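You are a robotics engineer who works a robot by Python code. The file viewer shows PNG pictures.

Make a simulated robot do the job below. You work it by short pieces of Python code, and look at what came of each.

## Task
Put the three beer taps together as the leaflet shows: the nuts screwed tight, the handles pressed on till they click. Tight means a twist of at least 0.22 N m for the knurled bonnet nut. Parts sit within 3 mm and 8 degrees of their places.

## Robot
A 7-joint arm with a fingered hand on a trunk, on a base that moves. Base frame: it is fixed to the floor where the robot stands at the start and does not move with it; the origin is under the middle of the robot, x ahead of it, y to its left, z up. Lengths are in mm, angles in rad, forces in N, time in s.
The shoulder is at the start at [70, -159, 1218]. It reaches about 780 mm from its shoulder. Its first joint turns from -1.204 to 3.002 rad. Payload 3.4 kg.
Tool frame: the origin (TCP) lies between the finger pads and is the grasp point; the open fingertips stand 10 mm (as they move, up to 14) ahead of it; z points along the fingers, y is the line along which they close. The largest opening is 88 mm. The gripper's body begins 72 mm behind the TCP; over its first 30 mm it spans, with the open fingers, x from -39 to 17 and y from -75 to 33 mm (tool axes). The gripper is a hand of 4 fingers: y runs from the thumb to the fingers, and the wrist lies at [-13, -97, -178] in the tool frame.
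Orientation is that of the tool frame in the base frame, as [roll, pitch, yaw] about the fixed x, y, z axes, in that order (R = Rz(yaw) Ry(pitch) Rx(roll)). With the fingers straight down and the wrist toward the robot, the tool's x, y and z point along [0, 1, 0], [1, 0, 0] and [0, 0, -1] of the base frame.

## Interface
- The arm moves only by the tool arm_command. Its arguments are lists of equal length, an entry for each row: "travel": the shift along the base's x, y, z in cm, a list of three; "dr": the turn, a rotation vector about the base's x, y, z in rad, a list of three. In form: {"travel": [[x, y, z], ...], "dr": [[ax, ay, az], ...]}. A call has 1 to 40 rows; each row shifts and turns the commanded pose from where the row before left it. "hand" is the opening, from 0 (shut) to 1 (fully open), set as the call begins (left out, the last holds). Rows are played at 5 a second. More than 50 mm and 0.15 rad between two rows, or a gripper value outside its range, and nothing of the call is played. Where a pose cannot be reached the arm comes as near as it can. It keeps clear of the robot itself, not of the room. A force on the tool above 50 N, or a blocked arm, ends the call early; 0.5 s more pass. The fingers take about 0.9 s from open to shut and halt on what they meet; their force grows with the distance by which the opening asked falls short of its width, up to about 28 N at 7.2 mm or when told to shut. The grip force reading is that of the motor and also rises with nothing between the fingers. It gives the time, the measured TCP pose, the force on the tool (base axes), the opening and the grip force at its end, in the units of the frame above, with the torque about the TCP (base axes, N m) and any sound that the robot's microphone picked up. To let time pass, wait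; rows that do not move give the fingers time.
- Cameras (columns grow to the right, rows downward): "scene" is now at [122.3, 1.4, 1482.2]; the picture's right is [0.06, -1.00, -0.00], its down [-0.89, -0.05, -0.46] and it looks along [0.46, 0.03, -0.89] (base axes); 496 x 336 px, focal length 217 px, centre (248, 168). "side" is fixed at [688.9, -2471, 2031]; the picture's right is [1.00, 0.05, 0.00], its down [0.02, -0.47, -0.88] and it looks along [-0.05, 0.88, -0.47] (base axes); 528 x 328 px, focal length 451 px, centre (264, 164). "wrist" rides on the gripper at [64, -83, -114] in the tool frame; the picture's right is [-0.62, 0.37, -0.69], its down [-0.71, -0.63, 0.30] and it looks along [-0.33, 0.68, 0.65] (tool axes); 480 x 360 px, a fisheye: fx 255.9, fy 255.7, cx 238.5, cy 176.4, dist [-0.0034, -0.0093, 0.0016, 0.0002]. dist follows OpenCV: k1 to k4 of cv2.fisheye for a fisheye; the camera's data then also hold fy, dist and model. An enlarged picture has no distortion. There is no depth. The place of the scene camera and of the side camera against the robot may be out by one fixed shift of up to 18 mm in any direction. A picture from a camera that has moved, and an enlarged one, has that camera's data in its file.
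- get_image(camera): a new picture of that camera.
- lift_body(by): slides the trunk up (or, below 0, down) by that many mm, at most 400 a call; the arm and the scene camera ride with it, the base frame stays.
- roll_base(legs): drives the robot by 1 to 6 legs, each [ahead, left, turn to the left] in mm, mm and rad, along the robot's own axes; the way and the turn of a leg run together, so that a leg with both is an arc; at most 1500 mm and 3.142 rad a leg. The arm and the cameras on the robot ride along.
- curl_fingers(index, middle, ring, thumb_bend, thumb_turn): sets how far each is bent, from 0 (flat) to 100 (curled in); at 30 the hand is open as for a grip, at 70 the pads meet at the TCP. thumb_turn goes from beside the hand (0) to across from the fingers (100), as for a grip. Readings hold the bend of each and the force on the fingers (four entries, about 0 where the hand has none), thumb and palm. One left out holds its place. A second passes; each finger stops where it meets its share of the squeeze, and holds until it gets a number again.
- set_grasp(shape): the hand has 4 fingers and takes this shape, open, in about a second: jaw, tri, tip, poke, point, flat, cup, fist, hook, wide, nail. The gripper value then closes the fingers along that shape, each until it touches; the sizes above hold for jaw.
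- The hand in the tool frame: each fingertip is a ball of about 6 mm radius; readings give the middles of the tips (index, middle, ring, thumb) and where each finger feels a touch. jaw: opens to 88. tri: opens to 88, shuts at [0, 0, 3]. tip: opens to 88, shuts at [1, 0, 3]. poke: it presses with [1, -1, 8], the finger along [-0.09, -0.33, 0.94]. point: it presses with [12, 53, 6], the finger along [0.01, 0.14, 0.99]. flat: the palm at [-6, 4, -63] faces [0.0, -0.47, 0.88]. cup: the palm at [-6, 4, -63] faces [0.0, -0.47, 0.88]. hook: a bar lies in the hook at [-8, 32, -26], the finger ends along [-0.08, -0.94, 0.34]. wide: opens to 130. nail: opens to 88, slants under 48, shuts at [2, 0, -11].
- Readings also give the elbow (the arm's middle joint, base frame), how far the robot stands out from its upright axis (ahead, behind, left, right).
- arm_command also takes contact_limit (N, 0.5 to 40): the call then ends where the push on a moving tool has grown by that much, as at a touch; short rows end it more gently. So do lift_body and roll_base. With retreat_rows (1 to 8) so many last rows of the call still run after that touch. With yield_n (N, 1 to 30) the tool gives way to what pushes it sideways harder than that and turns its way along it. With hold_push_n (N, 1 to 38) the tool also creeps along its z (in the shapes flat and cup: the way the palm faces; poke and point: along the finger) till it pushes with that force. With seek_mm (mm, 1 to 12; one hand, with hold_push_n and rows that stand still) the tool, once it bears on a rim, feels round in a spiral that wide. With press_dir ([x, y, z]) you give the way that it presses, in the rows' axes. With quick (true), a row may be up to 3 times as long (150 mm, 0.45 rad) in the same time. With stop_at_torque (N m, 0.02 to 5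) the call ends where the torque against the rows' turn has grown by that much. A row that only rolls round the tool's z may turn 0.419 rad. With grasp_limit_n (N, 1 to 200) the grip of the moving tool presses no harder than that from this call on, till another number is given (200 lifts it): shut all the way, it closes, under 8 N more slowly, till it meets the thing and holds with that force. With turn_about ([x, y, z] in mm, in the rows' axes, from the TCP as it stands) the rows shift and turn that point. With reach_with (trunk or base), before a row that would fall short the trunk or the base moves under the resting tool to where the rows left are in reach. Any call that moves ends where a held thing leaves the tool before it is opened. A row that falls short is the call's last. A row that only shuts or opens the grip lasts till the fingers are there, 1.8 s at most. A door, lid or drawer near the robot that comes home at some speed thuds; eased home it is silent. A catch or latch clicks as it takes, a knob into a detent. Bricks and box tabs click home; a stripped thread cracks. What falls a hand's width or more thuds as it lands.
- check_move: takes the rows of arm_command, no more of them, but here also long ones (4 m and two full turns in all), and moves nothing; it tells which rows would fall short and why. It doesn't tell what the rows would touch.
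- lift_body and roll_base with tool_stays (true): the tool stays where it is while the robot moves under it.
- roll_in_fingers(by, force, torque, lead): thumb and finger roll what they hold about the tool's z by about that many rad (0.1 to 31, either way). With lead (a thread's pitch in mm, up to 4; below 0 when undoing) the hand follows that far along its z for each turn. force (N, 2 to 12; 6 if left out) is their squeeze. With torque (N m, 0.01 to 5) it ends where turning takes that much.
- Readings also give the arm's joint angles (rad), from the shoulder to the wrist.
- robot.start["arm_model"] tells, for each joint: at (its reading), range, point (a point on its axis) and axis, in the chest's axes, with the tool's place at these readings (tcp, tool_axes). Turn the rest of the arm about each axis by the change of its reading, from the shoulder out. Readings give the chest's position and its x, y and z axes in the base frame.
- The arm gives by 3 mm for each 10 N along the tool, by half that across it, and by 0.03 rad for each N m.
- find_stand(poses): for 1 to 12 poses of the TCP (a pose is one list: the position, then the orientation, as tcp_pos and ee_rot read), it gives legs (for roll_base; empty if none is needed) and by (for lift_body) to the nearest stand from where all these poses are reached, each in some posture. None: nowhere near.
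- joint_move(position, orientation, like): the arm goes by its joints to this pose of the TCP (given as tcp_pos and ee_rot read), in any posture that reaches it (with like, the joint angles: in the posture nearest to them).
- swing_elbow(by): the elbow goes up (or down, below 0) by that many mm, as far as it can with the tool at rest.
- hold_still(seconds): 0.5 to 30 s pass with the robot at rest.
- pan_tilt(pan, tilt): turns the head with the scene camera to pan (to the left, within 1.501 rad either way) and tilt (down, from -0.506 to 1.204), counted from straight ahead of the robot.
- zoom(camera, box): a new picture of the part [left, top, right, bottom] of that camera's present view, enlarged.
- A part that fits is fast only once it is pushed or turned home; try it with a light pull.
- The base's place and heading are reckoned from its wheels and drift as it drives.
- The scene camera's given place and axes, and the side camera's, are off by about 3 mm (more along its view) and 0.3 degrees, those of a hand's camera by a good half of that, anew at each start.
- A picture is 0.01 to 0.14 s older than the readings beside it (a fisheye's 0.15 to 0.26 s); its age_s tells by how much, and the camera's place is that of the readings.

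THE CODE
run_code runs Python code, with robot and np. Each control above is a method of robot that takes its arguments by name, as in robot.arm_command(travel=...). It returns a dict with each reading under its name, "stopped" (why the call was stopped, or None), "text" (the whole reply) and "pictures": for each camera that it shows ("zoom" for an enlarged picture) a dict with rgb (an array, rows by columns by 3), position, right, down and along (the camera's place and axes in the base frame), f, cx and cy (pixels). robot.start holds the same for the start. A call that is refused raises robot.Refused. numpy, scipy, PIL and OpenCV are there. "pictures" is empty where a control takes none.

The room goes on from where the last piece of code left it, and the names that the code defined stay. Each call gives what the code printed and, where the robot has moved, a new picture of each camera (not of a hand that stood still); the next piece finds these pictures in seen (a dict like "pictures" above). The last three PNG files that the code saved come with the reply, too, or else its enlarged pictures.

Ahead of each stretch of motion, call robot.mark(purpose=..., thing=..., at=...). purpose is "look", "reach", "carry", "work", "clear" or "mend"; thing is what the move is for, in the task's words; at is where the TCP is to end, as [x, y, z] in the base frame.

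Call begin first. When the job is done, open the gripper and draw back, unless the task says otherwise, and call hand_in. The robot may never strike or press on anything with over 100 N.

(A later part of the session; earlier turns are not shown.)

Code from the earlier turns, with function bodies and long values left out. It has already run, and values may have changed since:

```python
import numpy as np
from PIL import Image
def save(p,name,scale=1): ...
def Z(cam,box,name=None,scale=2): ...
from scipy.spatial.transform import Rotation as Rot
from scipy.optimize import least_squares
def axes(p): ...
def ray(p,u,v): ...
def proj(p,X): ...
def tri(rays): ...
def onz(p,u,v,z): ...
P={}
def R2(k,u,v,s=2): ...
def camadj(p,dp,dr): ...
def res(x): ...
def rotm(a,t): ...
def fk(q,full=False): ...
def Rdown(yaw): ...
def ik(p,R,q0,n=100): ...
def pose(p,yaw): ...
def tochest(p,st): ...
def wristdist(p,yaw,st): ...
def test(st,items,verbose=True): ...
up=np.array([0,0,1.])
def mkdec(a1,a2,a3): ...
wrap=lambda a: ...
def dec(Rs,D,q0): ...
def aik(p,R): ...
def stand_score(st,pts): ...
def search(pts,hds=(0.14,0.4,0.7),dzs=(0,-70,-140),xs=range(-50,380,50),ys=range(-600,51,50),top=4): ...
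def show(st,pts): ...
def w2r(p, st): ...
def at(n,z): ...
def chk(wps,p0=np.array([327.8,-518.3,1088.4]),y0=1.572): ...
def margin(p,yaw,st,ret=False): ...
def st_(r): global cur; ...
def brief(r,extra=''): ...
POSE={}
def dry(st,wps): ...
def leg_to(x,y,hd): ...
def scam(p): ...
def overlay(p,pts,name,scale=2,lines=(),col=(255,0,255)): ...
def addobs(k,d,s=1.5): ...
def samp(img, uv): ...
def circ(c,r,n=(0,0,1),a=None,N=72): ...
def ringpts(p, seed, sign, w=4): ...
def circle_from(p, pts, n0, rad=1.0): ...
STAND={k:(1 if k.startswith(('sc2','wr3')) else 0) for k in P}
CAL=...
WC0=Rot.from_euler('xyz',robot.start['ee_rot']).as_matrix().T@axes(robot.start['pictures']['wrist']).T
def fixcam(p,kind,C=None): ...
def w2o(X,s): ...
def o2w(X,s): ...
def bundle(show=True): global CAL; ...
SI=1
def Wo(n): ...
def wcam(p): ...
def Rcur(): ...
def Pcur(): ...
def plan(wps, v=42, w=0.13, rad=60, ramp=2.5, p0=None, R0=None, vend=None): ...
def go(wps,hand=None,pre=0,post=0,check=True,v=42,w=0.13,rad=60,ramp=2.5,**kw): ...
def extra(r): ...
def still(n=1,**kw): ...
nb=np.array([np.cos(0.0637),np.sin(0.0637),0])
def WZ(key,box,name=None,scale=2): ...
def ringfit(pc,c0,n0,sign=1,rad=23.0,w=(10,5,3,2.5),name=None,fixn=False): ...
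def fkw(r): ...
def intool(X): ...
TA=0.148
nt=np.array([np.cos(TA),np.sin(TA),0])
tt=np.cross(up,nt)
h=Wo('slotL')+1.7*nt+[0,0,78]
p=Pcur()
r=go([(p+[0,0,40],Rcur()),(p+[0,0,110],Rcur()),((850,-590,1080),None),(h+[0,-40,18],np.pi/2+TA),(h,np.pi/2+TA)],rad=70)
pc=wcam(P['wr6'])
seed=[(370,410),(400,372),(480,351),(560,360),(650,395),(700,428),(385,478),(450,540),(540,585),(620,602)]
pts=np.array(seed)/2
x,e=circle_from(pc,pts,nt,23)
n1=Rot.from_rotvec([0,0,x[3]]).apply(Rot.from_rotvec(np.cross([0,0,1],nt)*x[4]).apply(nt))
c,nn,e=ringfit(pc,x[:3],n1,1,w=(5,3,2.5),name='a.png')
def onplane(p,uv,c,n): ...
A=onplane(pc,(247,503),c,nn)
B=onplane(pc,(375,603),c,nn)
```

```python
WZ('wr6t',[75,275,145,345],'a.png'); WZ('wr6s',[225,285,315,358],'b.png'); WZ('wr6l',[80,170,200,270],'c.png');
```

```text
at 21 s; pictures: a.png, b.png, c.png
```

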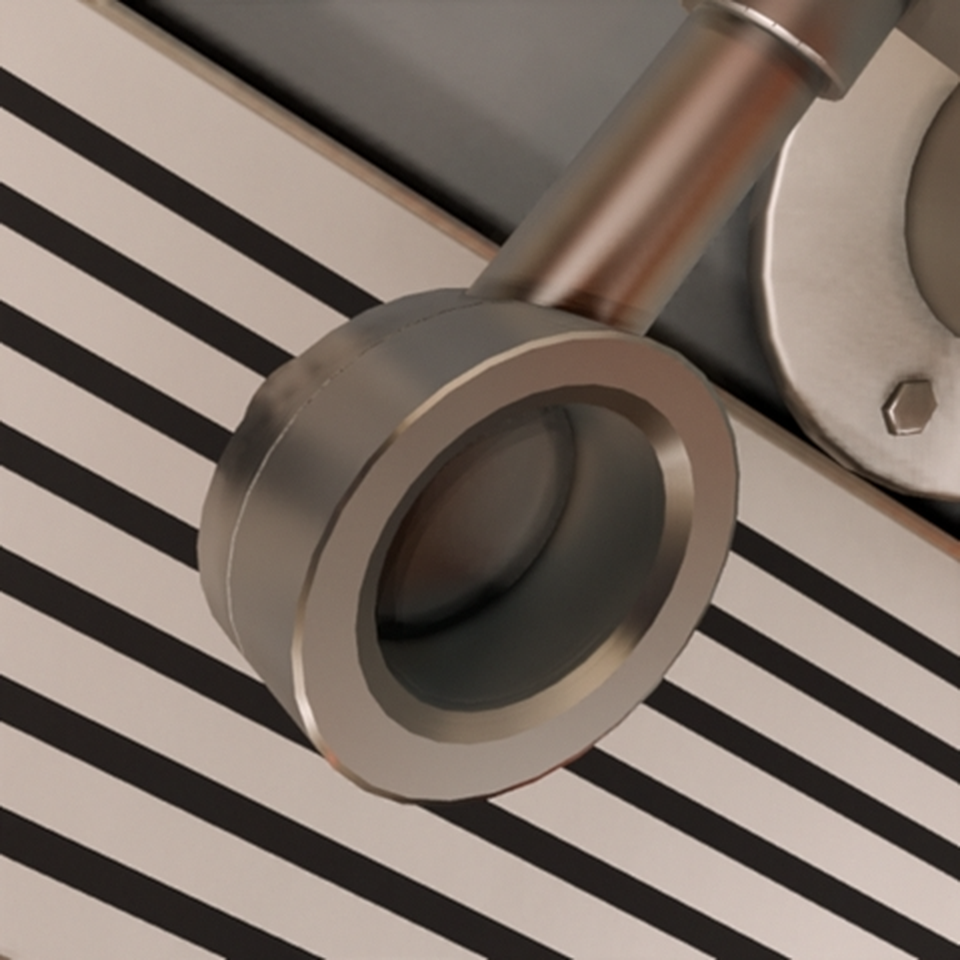

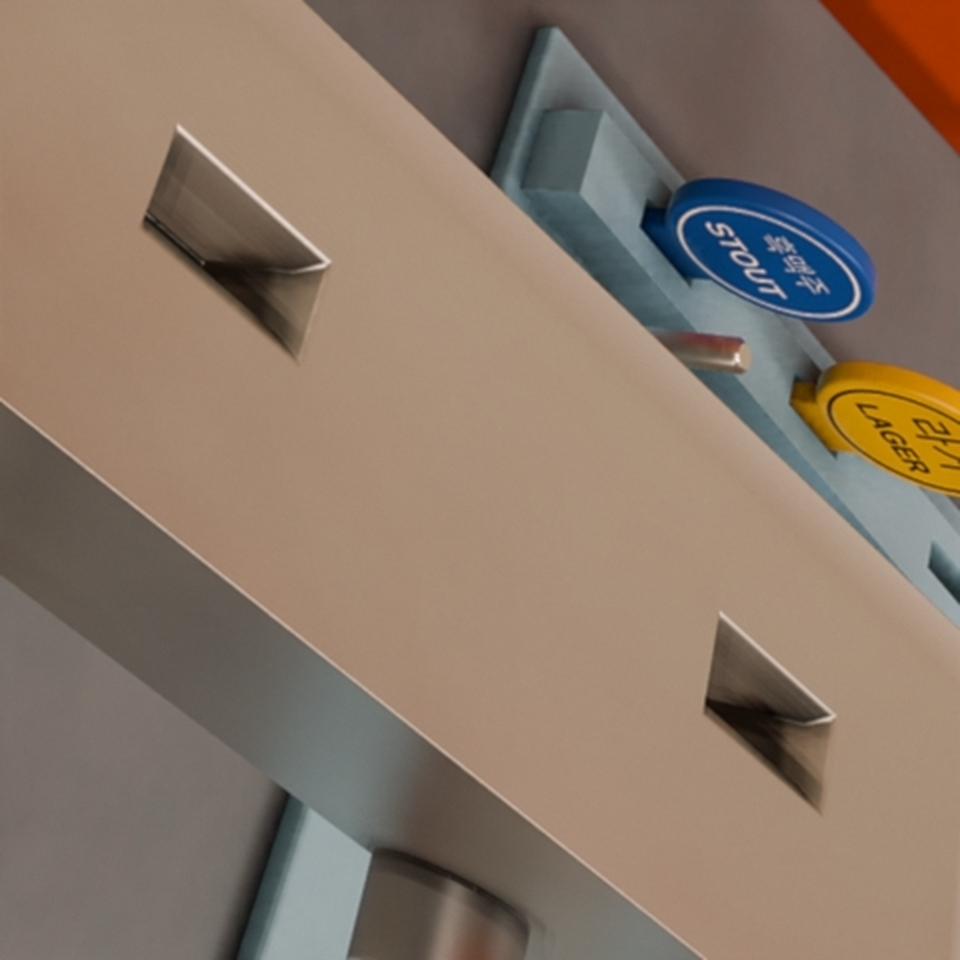

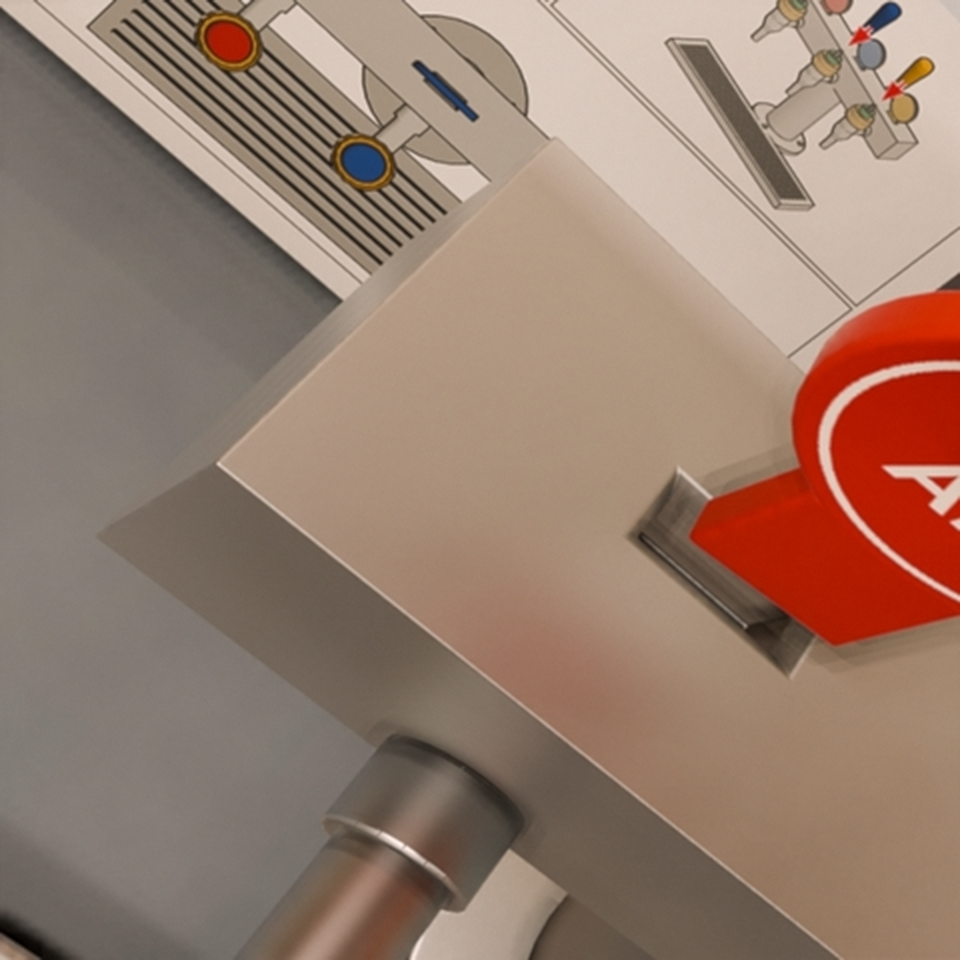

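```python
SL=[('wr6',1,-1,1,(191,506)),('wr6',1,1,1,(237,442)),('wr6',1,-1,-1,(337,633)),
('wr6s',0,-1,1,(141,222)),('wr6s',0,1,1,(179,123)),('wr6s',0,1,-1,(332,261)),('wr6s',0,-1,-1,(299,364)),
('wr6s',-1,-1,1,(704,710)),('wr6s',-1,1,1,(721,610)),('wr6s',-1,1,-1,(837,715)),('wr6s',-1,-1,-1,(821,814))]
def f(x):
    R=Rot.from_rotvec(x[3:6]).as_matrix(); r=[]
    for k,i,a,b,uv in SL: r+=list((proj(wcam(P[k]),x[:3]+R@[a*x[6],i*115+b*x[7],0])*2-uv)/1.5)
    return np.r_[r,x[3:5]/0.003]
s=least_squares(f,np.r_[Wo('slotM'),0,0,TA,5.5,14.3],x_scale='jac'); x=s.x; print(x[:3],x[3:6]*1e3,x[6:],s.fun.round(1))
Rt=Rot.from_rotvec(x[3:6]).as_matrix(); slotL_now=x[:3]+Rt@[0,115,0]; print('slotL',slotL_now)
def fitring(pc,uvs,z):
    X=np.array([onz(pc,u/2,v/2,z) for u,v in uvs]); s=least_squares(lambda a:np.linalg.norm(X[:,:2]-a[:2],axis=1)-a[2],np.r_[X[:,:2].mean(0),10]); return s.x,s.fun.std()
zt=slotL_now[2]-5.7
for uvs in ([(356,625),(372,548),(420,470),(500,408),(587,385),(660,410),(693,490),(678,580),(630,660),(550,724),(467,743),(390,710)],[(300,660),(320,560),(400,432),(500,355),(600,335),(700,380),(737,480),(710,610),(660,680),(560,768),(430,800),(330,755)]):
    a,e=fitring(wcam(P['wr6t']),uvs,zt); print(a,e,Rt.T@(np.r_[a[:2],zt]-slotL_now))
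a,e=fitring(wcam(P['wr6t']),[(378,640),(410,690),(470,711),(540,690),(600,640),(650,560),(664,490),(650,440),(600,408)],zt-1.5); print('bore',a,e)
for uv in [(218,464),(553,138)]: print(Rt.T@(onz(wcam(P['wr6l']),uv[0]/2,uv[1]/2,slotL_now[2])-slotL_now))
```

```text
[ 710.94 -310.63  978.81] [ -1.58  -1.08 148.61] [ 5.63 14.63] [-0.9 -1.   0.8  0.2  0.7 -0.1 -0.1  1.6 -0.6  0.4 -0.5  0.   0.9 -1.2 -0.3  0.5 -0.5  0.  -0.7 -0.8  1.4  0.  -0.5 -0.4]
slotL [ 693.92 -196.9   978.62]
[ 609.5  -209.75   12.19] 0.1571439098251058 [-85.4   -0.2   -5.62]
[ 609.53 -209.72   15.75] 0.17196383922707736 [-85.36  -0.18  -5.62]
bore [ 609.47 -209.25   10.41] 0.12006042418550175
[-28.17  54.81   0.12]
[27.13 55.14  0.07]
at 21 s; pictures: none, as the robot has not moved
```

```python
def badge_step(c,nn,dn,slot,gap,L=47.2,th=6.2):
    dn=dn-nn*(dn@nn); dn/=np.linalg.norm(dn)
    Fb=np.c_[nn,np.cross(-dn,nn),-dn]; Ft=np.c_[nt,tt,up]; Rc=Rot.from_matrix(Ft@Fb.T)
    tip=c+dn*L+nn*th/2
    return slot+[0,0,gap]+Rc.apply(Pcur()-tip),Rc*Rcur(),Rc.as_rotvec()
tg,Rg,rv=badge_step(c,nn,(A+B)/2-c,slotL_now,4); print(tg,rv)
r=go([(tg,Rg)],v=8,w=0.05,ramp=1)
WZ('wr7',[140,170,260,290]); pc=wcam(P['wr7'])
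cT=np.array([-1.59,-5.34,11.33]); nT=np.array([0.098,0.992,0.081])
c,nn,e=ringfit(pc,Pcur()+Rcur().apply(cT),Rcur().apply(nT),1,name='a.png'); print(c,nn.round(3).tolist(),e); print(intool(c),Rcur().inv().apply(nn).round(3).tolist())
WZ('wr7s',[225,280,325,358],'b.png'); print(r['fingertips'])
```

```text
[ 695.1  -195.07 1041.49] [-0.04 -0.09 -0.1 ]
rows 4 t=21.7 tcp [ 697.2 -194.2 1042. ] rot [3.057, 0.046, 1.622] F [0.4 0.5 0.5] T [ 0.02  0.   -0.01] open 0.1 ff 15.2 stopped: None
   >> touch: [[7.3, -0.2, 2.9], [-8.1, 0.5, 4.3], -, [0.4, -4.3, 3.3]]
   >> joints allow a turn about the tool's z of: [0.698, -1.222]
[ 690.94 -197.01 1030.39] [0.997, 0.077, -0.013] (86, 0.006)
[-1.95 -7.36 11.12] [0.027, 0.995, 0.097]
[[8.6, 3.2, 2.3], [-7.6, 5.0, 4.8], [-21.0, -4.0, -54.4], [-0.1, -8.7, 2.5]]
at 22 s; pictures: scene, wrist, side, a.png, b.png
```

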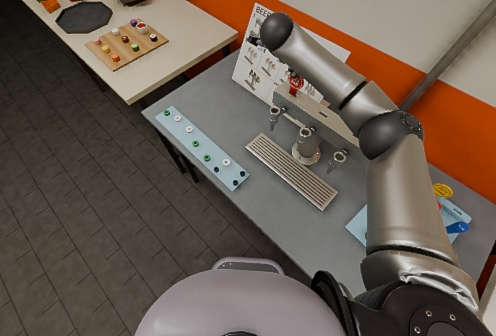

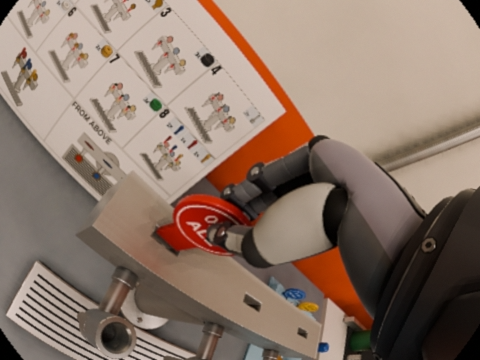

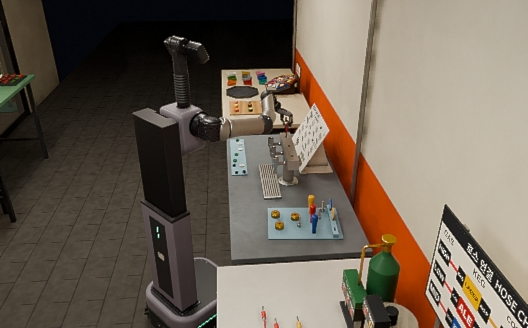

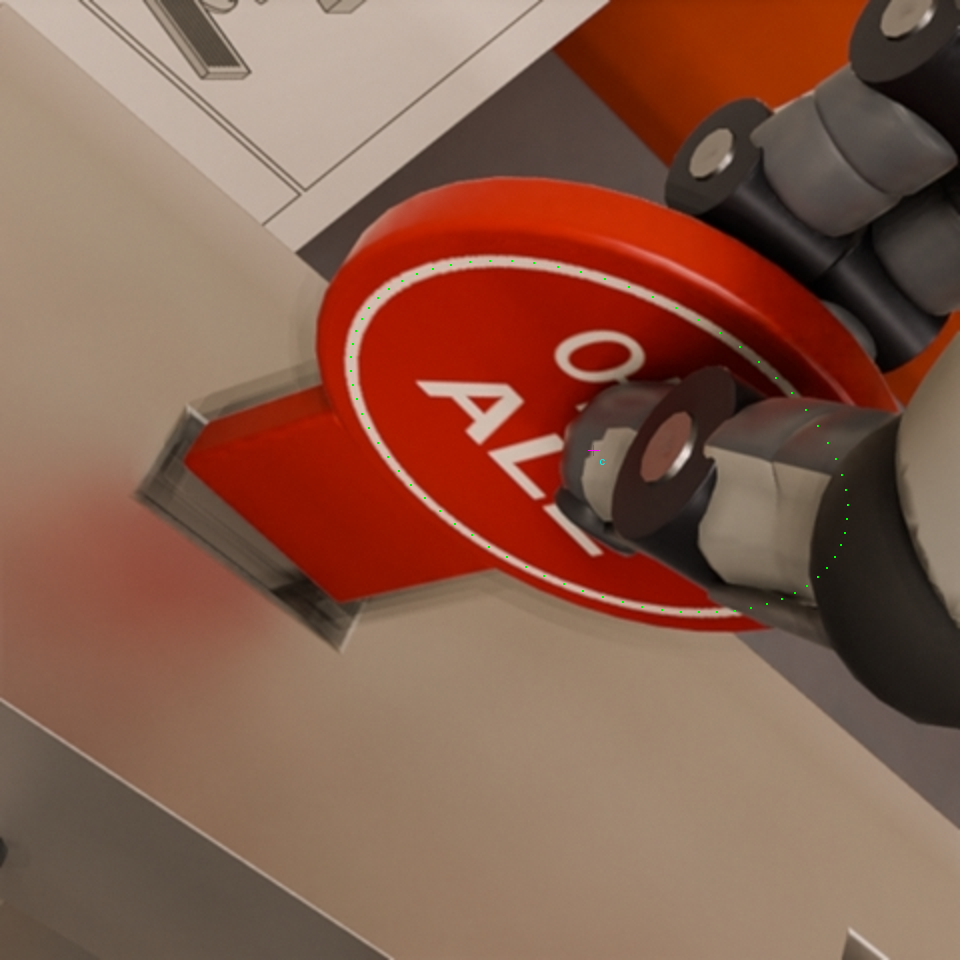

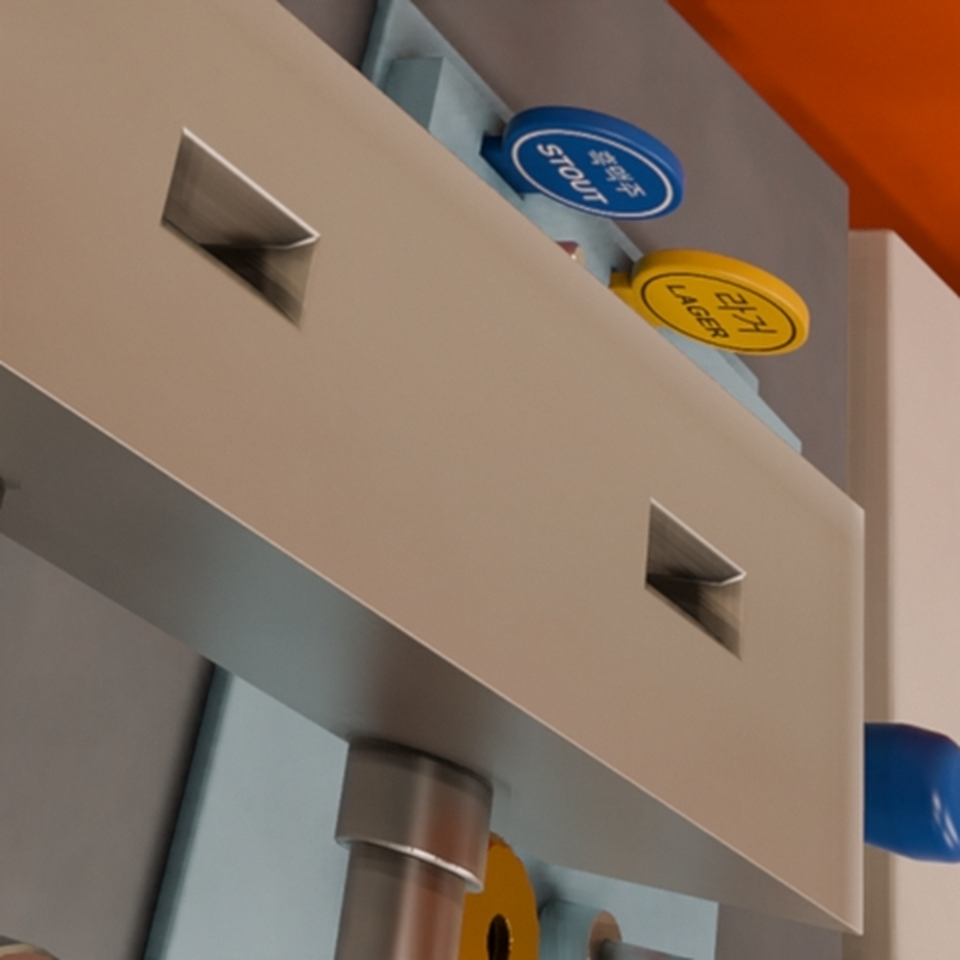

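```python
def fit_slots(SL):
    def f(x):
        R=Rot.from_rotvec(x[3:6]).as_matrix(); r=[]
        for k,i,a,b,uv in SL: r+=list((proj(wcam(P[k]),x[:3]+R@[a*5.63,i*115+b*14.63,0])*2-uv)/1.5)
        return np.r_[r,x[3:5]/0.003,(x[5]-TA)/0.004]
    s=least_squares(f,np.r_[Wo('slotM'),0,0,TA],x_scale='jac'); x=s.x; R=Rot.from_rotvec(x[3:6]).as_matrix()
    print('tower',x[:3],x[3:]*1e3,'rms',s.fun.std().round(2)); return {n:x[:3]+R@[0,115*i,0] for n,i in(('L',1),('M',0),('R',-1))}
S_=fit_slots([('wr7',1,-1,1,(133,493)),('wr7',1,1,1,(189,403)),('wr7',1,-1,-1,(342,653)),
('wr7s',0,-1,1,(161,222)),('wr7s',0,1,1,(184,127)),('wr7s',0,1,-1,(321,235)),('wr7s',0,-1,-1,(302,328)),
('wr7s',-1,-1,1,(645,583)),('wr7s',-1,1,1,(651,497)),('wr7s',-1,1,-1,(746,574)),('wr7s',-1,-1,-1,(741,659))])
A=onplane(pc,(184,464),c,nn);B=onplane(pc,(337,602),c,nn); print('tab',A,B,np.linalg.norm(A-B),(A+B)/2-c)
tg,Rg,rv=badge_step(c,nn,(A+B)/2-c,S_['L'],1); print(S_['L'],tg-Pcur(),rv)
```

```text
tower [ 708.88 -311.17  978.97] [ -0.57  -0.85 137.63] rms 0.87
tab [ 689.32 -184.38  983.01] [ 691.07 -207.07  982.39] 22.75953332164688 [ -0.74   1.28 -47.7 ]
[ 693.1  -197.26  978.9 ] [-1.32  0.03 -3.28] [-0.03 -0.02  0.07]
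at 22 s; pictures: none, as the robot has not moved
```

```python
def fit_slots(SL):
    global TWR
    def f(x):
        R=Rot.from_rotvec(x[3:6]).as_matrix(); r=[]
        for k,i,a,b,uv in SL: r+=list((proj(wcam(P[k]),x[:3]+R@[a*5.63,i*115+b*14.63,0])*2-uv)/1.5)
        return np.r_[r,x[3:5]/0.006,(x[5]-TA)/0.01]
    s=least_squares(f,np.r_[Wo('slotM'),0,0,TA],x_scale='jac'); x=s.x; R=Rot.from_rotvec(x[3:6]).as_matrix(); TWR=R
    print('tower',x[:3],x[3:]*1e3,'rms',s.fun.std().round(2)); return {n:x[:3]+R@[0,115*i,0] for n,i in(('L',1),('M',0),('R',-1))}
def badge_step(c,nn,dn,slot,gap,L=47.2,th=6.2):
    dn=dn-nn*(dn@nn); dn/=np.linalg.norm(dn)
    Fb=np.c_[nn,np.cross(-dn,nn),-dn]; Rc=Rot.from_matrix(TWR@Fb.T)
    tip=c+dn*L+nn*th/2
    return slot+[0,0,gap]+Rc.apply(Pcur()-tip),Rc*Rcur(),Rc.as_rotvec()
S_=fit_slots([('wr7',1,-1,1,(133,493)),('wr7',1,1,1,(189,403)),('wr7',1,-1,-1,(342,653)),
('wr7s',0,-1,1,(161,222)),('wr7s',0,1,1,(184,127)),('wr7s',0,1,-1,(321,235)),('wr7s',0,-1,-1,(302,328)),
('wr7s',-1,-1,1,(645,583)),('wr7s',-1,1,1,(651,497)),('wr7s',-1,1,-1,(746,574)),('wr7s',-1,-1,-1,(741,659))])
tg,Rg,rv=badge_step(c,nn,(A+B)/2-c,S_['L'],1); print(S_['L'],tg-Pcur(),rv)
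def insert(d,rv,depth,lim,step=3.0,n0=2,**kw):
    n=int(np.ceil(depth/step))
    tr=[(np.array(d)/n0/10).tolist()]*n0+[[0,0,-depth/n/10]]*n; dr=[(np.array(rv)/n0).tolist()]*n0+[[0,0,0]]*n
    z0=cur['tcp_pos'][2]; r=st_(robot.arm_command(travel=tr,dr=dr,contact_limit=lim,**kw)); brief(r); extra(r); print('sank past the lead-in',round(z0+d[2]-r['tcp_pos'][2],1)); return r
r=insert(tg-Pcur(),rv,25,5)
WZ('wr8',[140,170,260,290],'a.png'); Z('side',[255,105,315,150],'b.png');
```

```text
tower [ 708.97 -311.29  978.82] [ -1.26  -2.94 137.09] rms 0.73
[ 693.25 -197.36  978.66] [-1.31 -0.05 -3.52] [-0.03 -0.02  0.06]
 t=24.5 tcp [ 694.6 -194.8 1022.8] rot [3.042, 0.076, 1.681] F [-0.7  0.3  0.3] T [-0.03 -0.01  0.03] open 1.2 ff 15.6 stopped: stopped in row 11: the force on the tool changed by as much as was asked; the commanded pose now lies on the row's line, as far along as the tool got
   >> touch: [[5.8, -0.3, 1.8], [-8.1, 1.2, 2.9], -, [-0.7, -4.7, 2.2]]
   >> joints allow a turn about the tool's z of: [0.698, -1.222]
   >> stopped in row 11: the force on the tool changed by as much as was asked; the commanded pose now lies on the row's line, as far along as the tool got
sank past the lead-in 15.7
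at 24 s; pictures: scene, wrist, side, a.png, b.png
```

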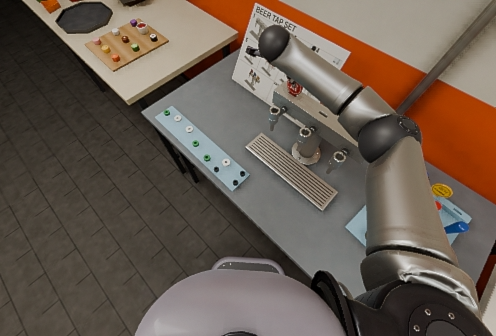

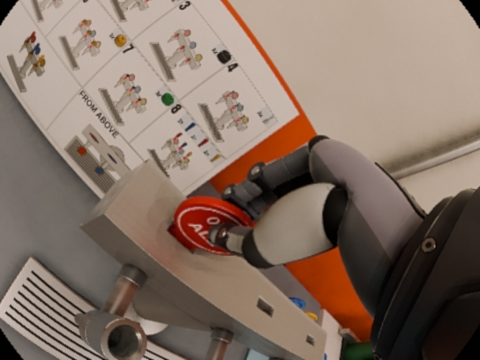

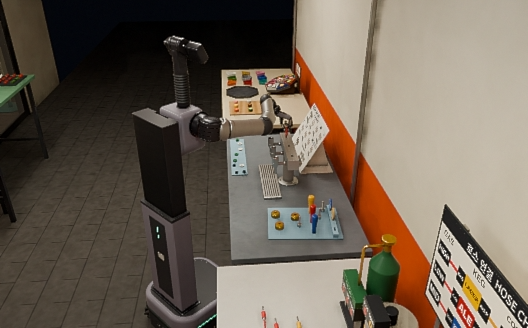

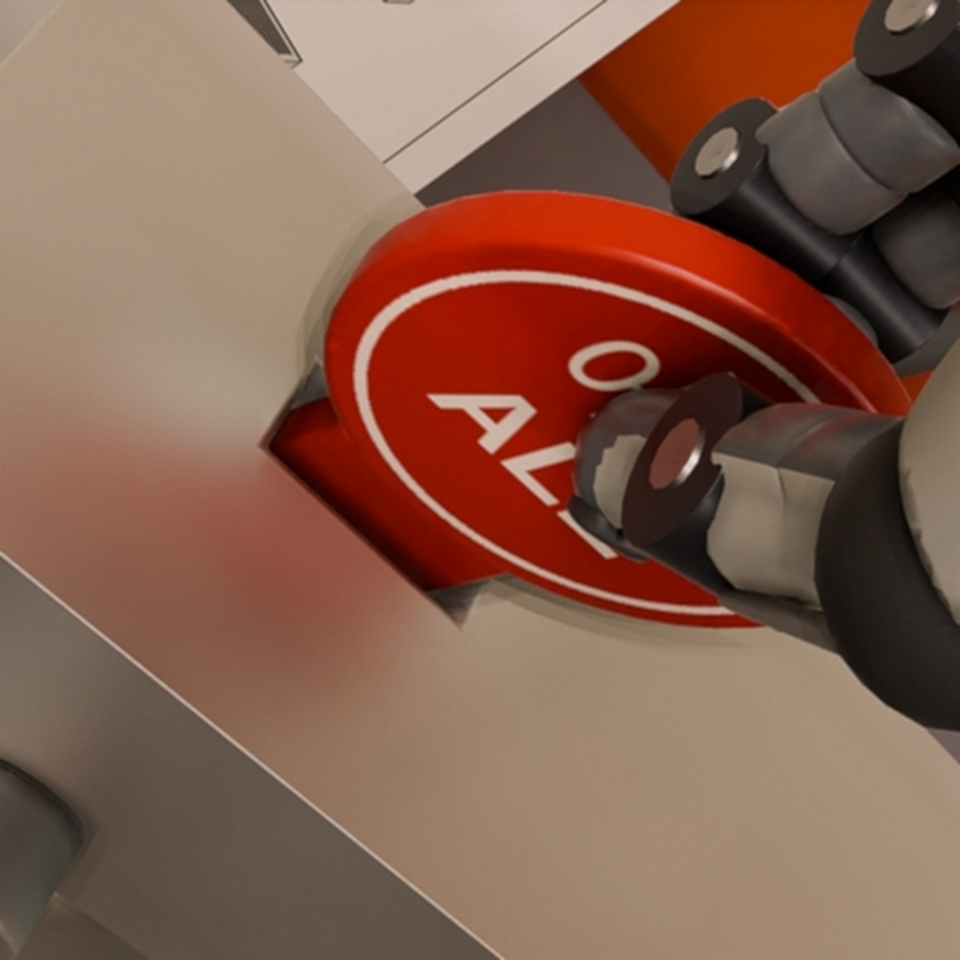

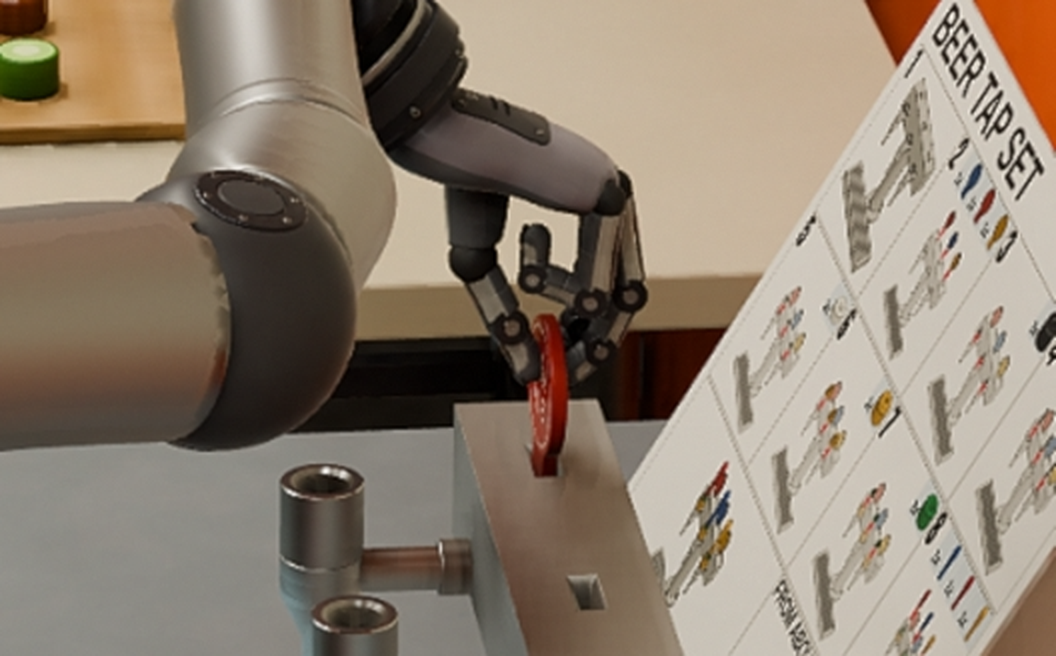

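```python
pc=wcam(P['wr8']); c,nn,e=ringfit(pc,Pcur()+Rcur().apply([-1.95,-7,11.1]),nt,1); print(c,nn.round(3).tolist(),e)
for uv in [(257,446),(317,355),(463,629)]:
    X=onz(pc,uv[0]/2,uv[1]/2,978.8); print(X)
for z in (977,978,979,980):
    a=onz(pc,257/2,446/2,z);b=onz(pc,463/2,629/2,z); print(z,np.linalg.norm(a-b),((a+b)/2-c)@nt,((a+b)/2-c)@tt,c[2]-z)
p6=wcam(P['wr6'])
for dz in (12,14,16,18,20,22):
    print(dz,[(Rt.T@(onz(p6,u/2,v/2,slotL_now[2]-dz)-slotL_now))[:2] for u,v in[(297,586),(203,507)]])
```

```text
[ 683.88 -191.35 1023.06] [0.971, 0.235, -0.05] (61, 0.105)
[ 687.06 -182.42  978.8 ]
[ 698.38 -180.99  978.8 ]
[ 691.76 -211.31  978.8 ]
977 29.648176791312515 5.7277164434335655 -7.2754067578401145 46.057098184420965
978 29.442560380832635 5.133450283475385 -6.717909588872617 45.057098184420965
979 29.23694397035282 4.539184123517427 -6.160412419905181 44.057098184420965
980 29.031327559872956 3.9449179635594716 -5.602915250937716 43.057098184420965
12 [array([ 0.48, -9.85]), array([0.18, 9.48])]
14 [array([  1.3 , -10.62]), array([0.99, 8.9 ])]
16 [array([  2.11, -11.38]), array([1.8 , 8.33])]
18 [array([  2.93, -12.14]), array([2.62, 7.75])]
20 [array([  3.74, -12.9 ]), array([3.43, 7.18])]
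22 [array([  4.56, -13.67]), array([4.24, 6.61])]
at 24 s; pictures: none, as the robot has not moved
```

```python
def ring_seed(pc,seed,sign,n0=None,name=None):
    n0=nt if n0 is None else n0
    x,e=circle_from(pc,np.array(seed)/2,n0,23)
    n1=Rot.from_rotvec([0,0,x[3]]).apply(Rot.from_rotvec(np.cross([0,0,1],n0)*x[4]).apply(n0))
    return ringfit(pc,x[:3],n1,sign,w=(5,3,2.5),name=name)
c,nn,e=ring_seed(pc,[(360,370),(390,310),(500,275),(620,292),(730,335),(800,387),(385,455),(470,538),(590,595),(700,610)],1,name='a.png'); print(c,nn.round(3).tolist(),e,intool(c))
z=978.9;a=onz(pc,257/2,446/2,z);b=onz(pc,463/2,629/2,z); print(((a+b)/2-c)@nt,((a+b)/2-c)@tt,c[2]-z,'depth',47.2-(c[2]-z))
```

```text
[ 692.35 -196.35 1010.09] [0.983, 0.181, -0.016] (86, 0.008) [-0.33 -3.67 12.47]
-3.042735186556882 -0.017988778949010017 31.19199189312144 depth 16.008008106878563
at 24 s; pictures: a.png
```

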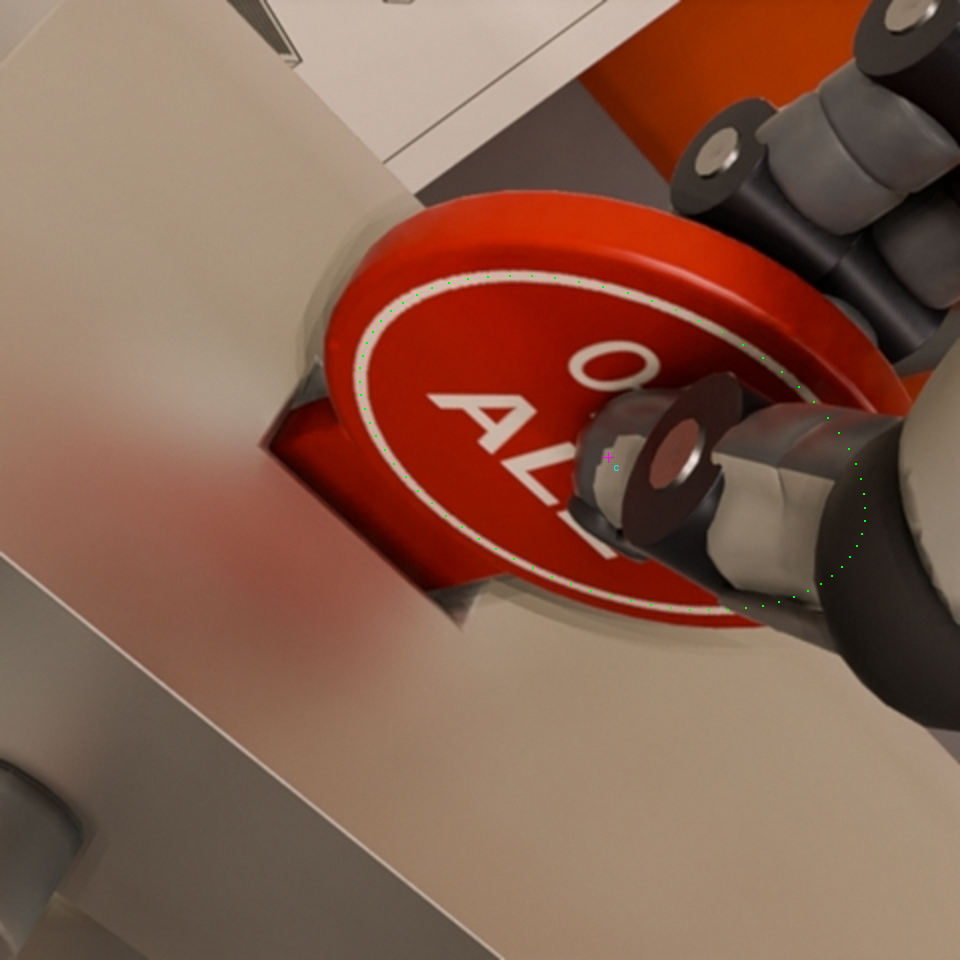

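```python
robot.mark(purpose='clear',thing='red badge',at=[695,-195,1070])
r=still(2,hand=0.3)
WZ('wr9',[140,170,260,290]); pc=wcam(P['wr9']); c,nn,e=ringfit(pc,c-[0,0,1],nt,1,w=(14,8,5,3),name='a.png'); print(c,nn.round(3).tolist(),e)
```

```text
t=26.1 tcp [ 694.6 -195.9 1023.3] rot [3.04, 0.076, 1.681] F [ 1.   0.5 -0.2] T [-0.04  0.01 -0.01] open 27.5 ff 0.0 stopped: None
   >> mean force: [-0.09, -0.05, 0.2]
   >> joints allow a turn about the tool's z of: [0.698, -1.222]
[ 690.97 -196.58 1011.34] [0.984, 0.179, -0.0] (78, 0.008)
at 26 s; pictures: scene, wrist, side, a.png
```

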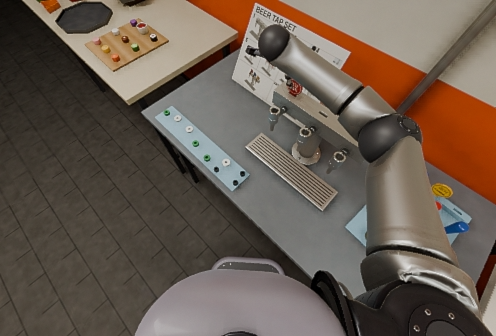

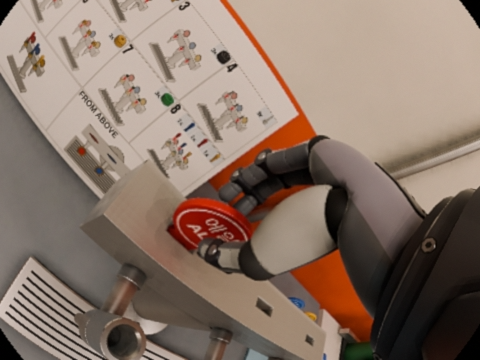

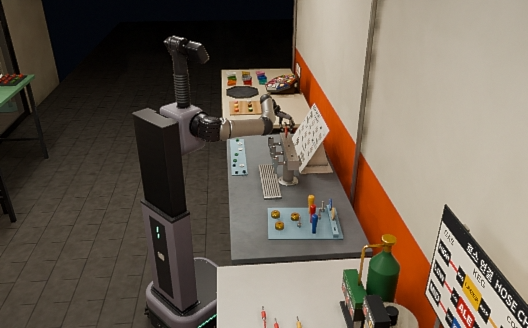

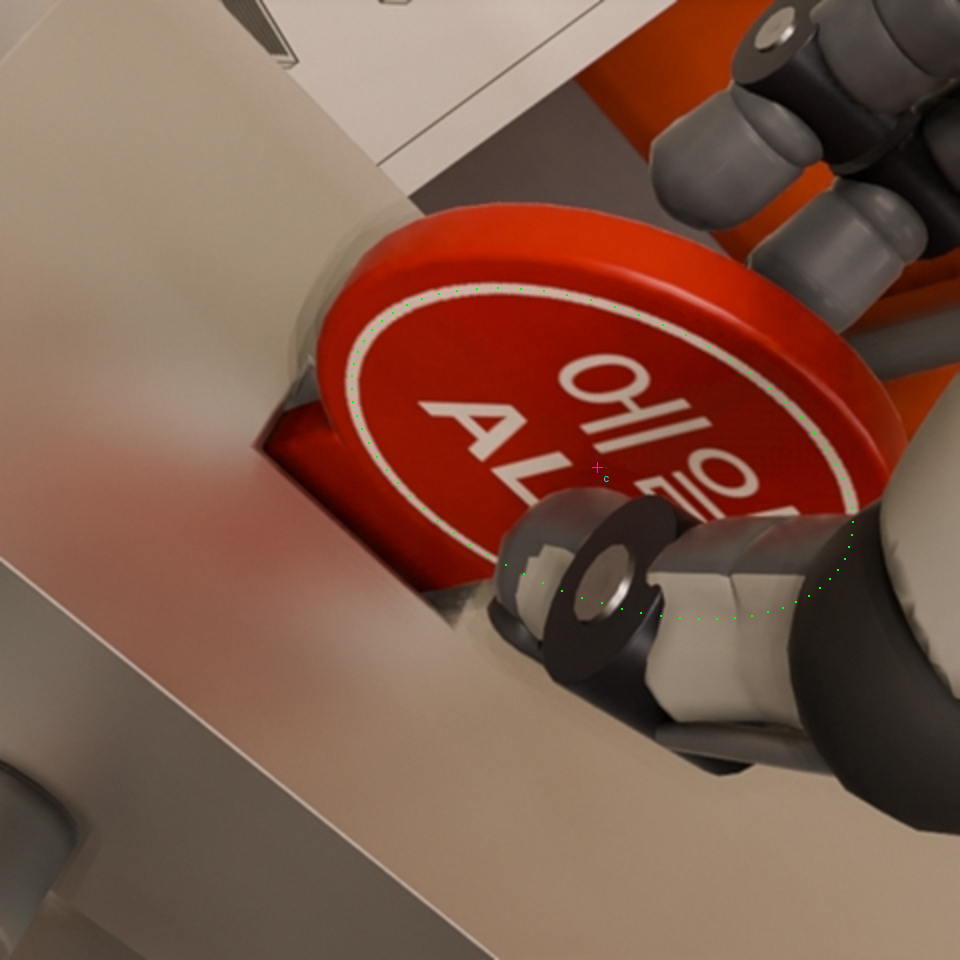

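```python
WZ('wr9s',[235,280,335,358],'b.png')
for z in (978,979,980,981,982):
    a=onz(pc,251/2,446/2,z);b=onz(pc,456/2,630/2,z);d=onz(pc,310/2,356/2,z); print(z,np.linalg.norm(a-b).round(2),(((d+b)/2-c)@nt).round(2),(((a+b)/2-c)@tt).round(2),(c[2]-z).round(2))
im=Image.fromarray(P['wr6']['rgb']).crop((80,205,200,325)).resize((960,960),Image.BICUBIC); im.save('a.png')
Z('scene',[203,85,269,118],'c.png');
```

```text
978 29.81 4.77 -1.05 33.34
979 29.6 4.14 -0.5 32.34
980 29.4 3.51 0.06 31.34
981 29.2 2.88 0.61 30.34
982 28.99 2.25 1.17 29.34
at 26 s; pictures: b.png, a.png, c.png
```

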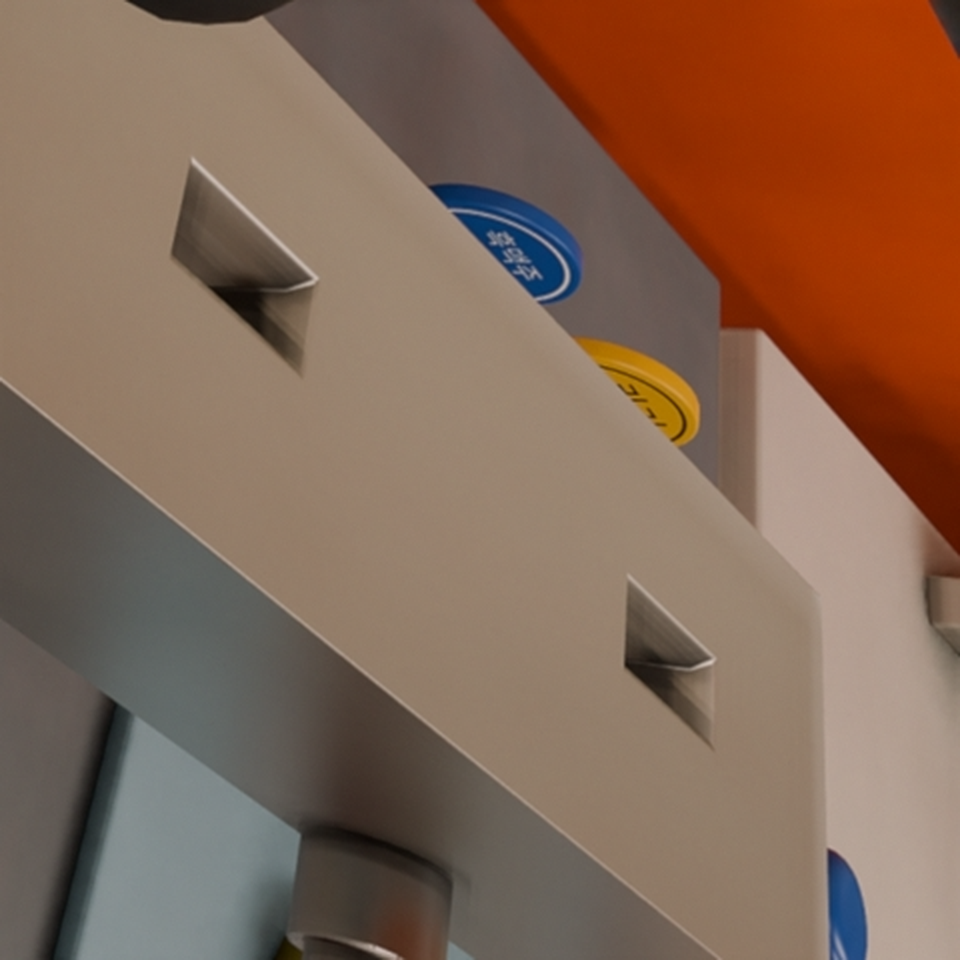

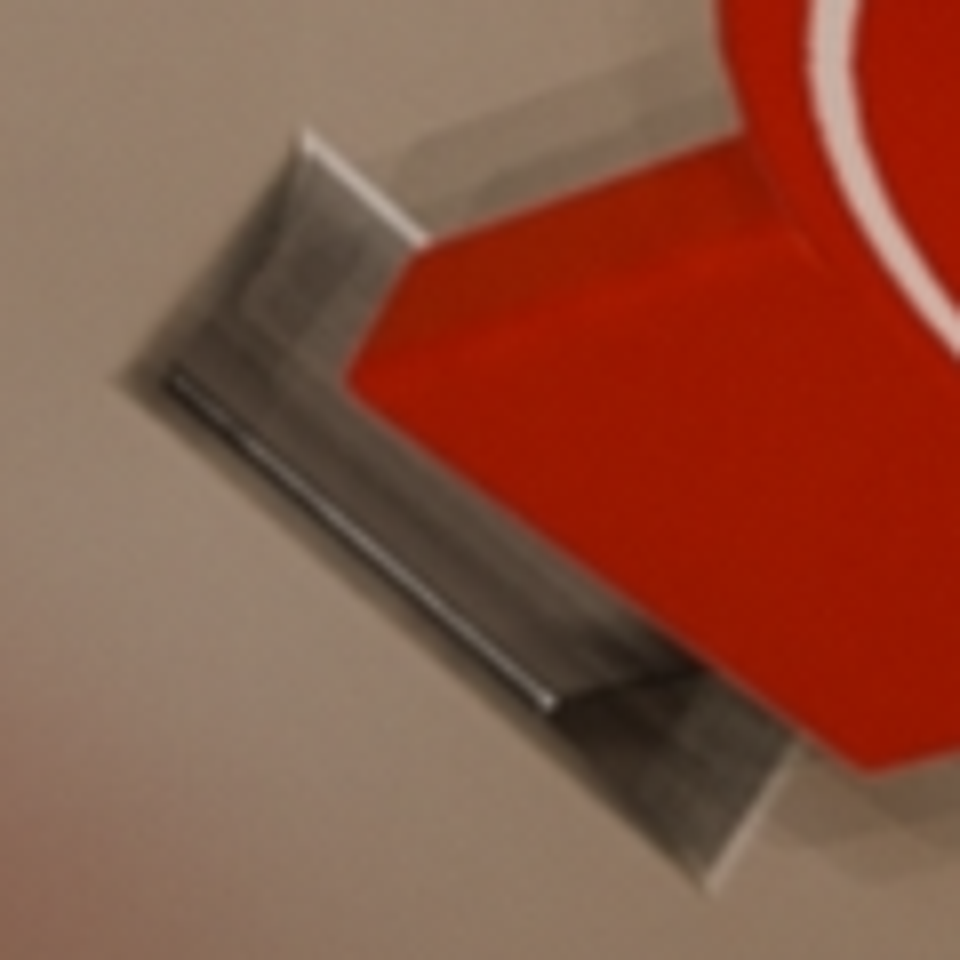

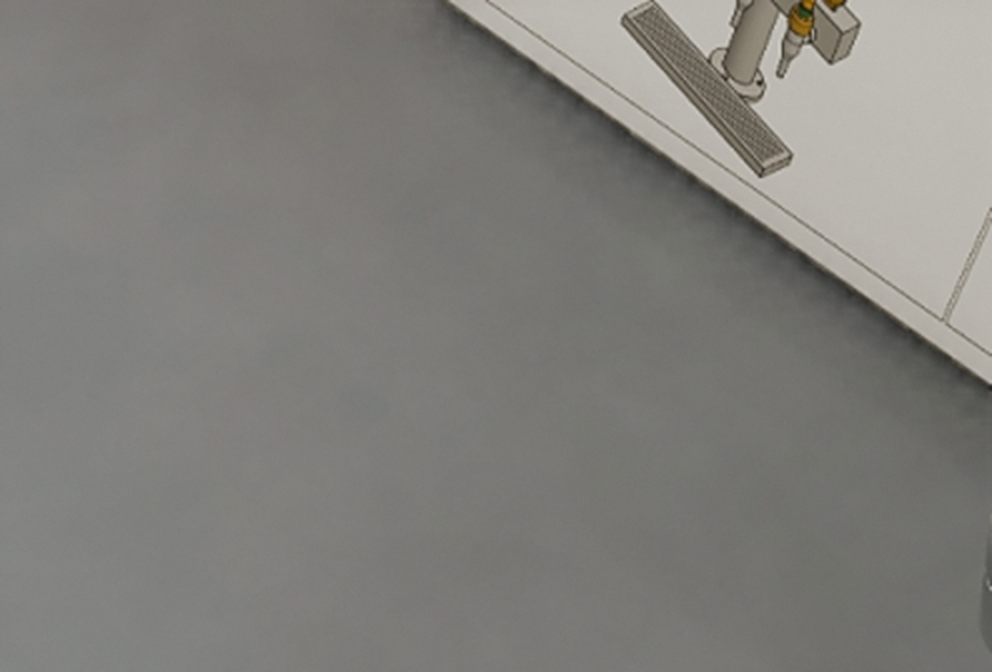

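```python
p=Pcur()
g=np.array([919.2,-614.6,817.3])+3.3*nb+[0,0,13]+1.0*nb
robot.mark(purpose='reach',thing='blue badge',at=g.round().tolist())
r=go([(p+[0,0,65],Rcur()),((850,-540,1060),None),(g+[0,0,100],np.pi/2+0.064),(g,np.pi/2+0.064)],rad=60)
print(r['fingertips'],r['joint angles'])
CT=np.array([64.6,-83.1,-113.8])
def tcam(p):  # tool pose as the wrist picture's own camera data give it
    R=axes(p).T@WC0.T; return np.array(p['position'])-R@CT,R
def intool(X,p): t,R=tcam(p); return R.T@(np.array(X)-t)
def fromtool(X,p): t,R=tcam(p); return t+R@np.array(X)
WZ('wr10',[140,170,260,290]); pc=wcam(P['wr10']); c,nn,e=ringfit(pc,[919.2,-614.6,817.3],nb,1,w=(20,10,5,3),name='a.png'); print(c,nn.round(3).tolist(),e,intool(c,P['wr10']),tcam(P['wr10'])[0])
```

```text
rows 19 t=30.3 tcp [ 923.9 -614.9  828.8] rot [-3.14, 0.0, 1.636] F [-0.8 -0.7  0.4] T [ 0.02  0.02 -0.01] open 27.2 ff 0.0 stopped: None
   >> joints allow a turn about the tool's z of: [1.222, -0.175]
[[7.6, 19.2, 2.6], [-6.9, 18.3, 3.0], [-21.2, -5.7, -45.7], [-2.5, -19.4, 1.7]] [0.881, 1.3, 1.721, 1.141, 0.953, 0.586, -2.039]
[ 919.88 -615.24  816.26] [0.994, 0.025, 0.106] (49, 0.054) [-0.99 -1.71 12.9 ] [ 921.58 -614.15  829.16]
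at 30 s; pictures: scene, wrist, side, a.png
```

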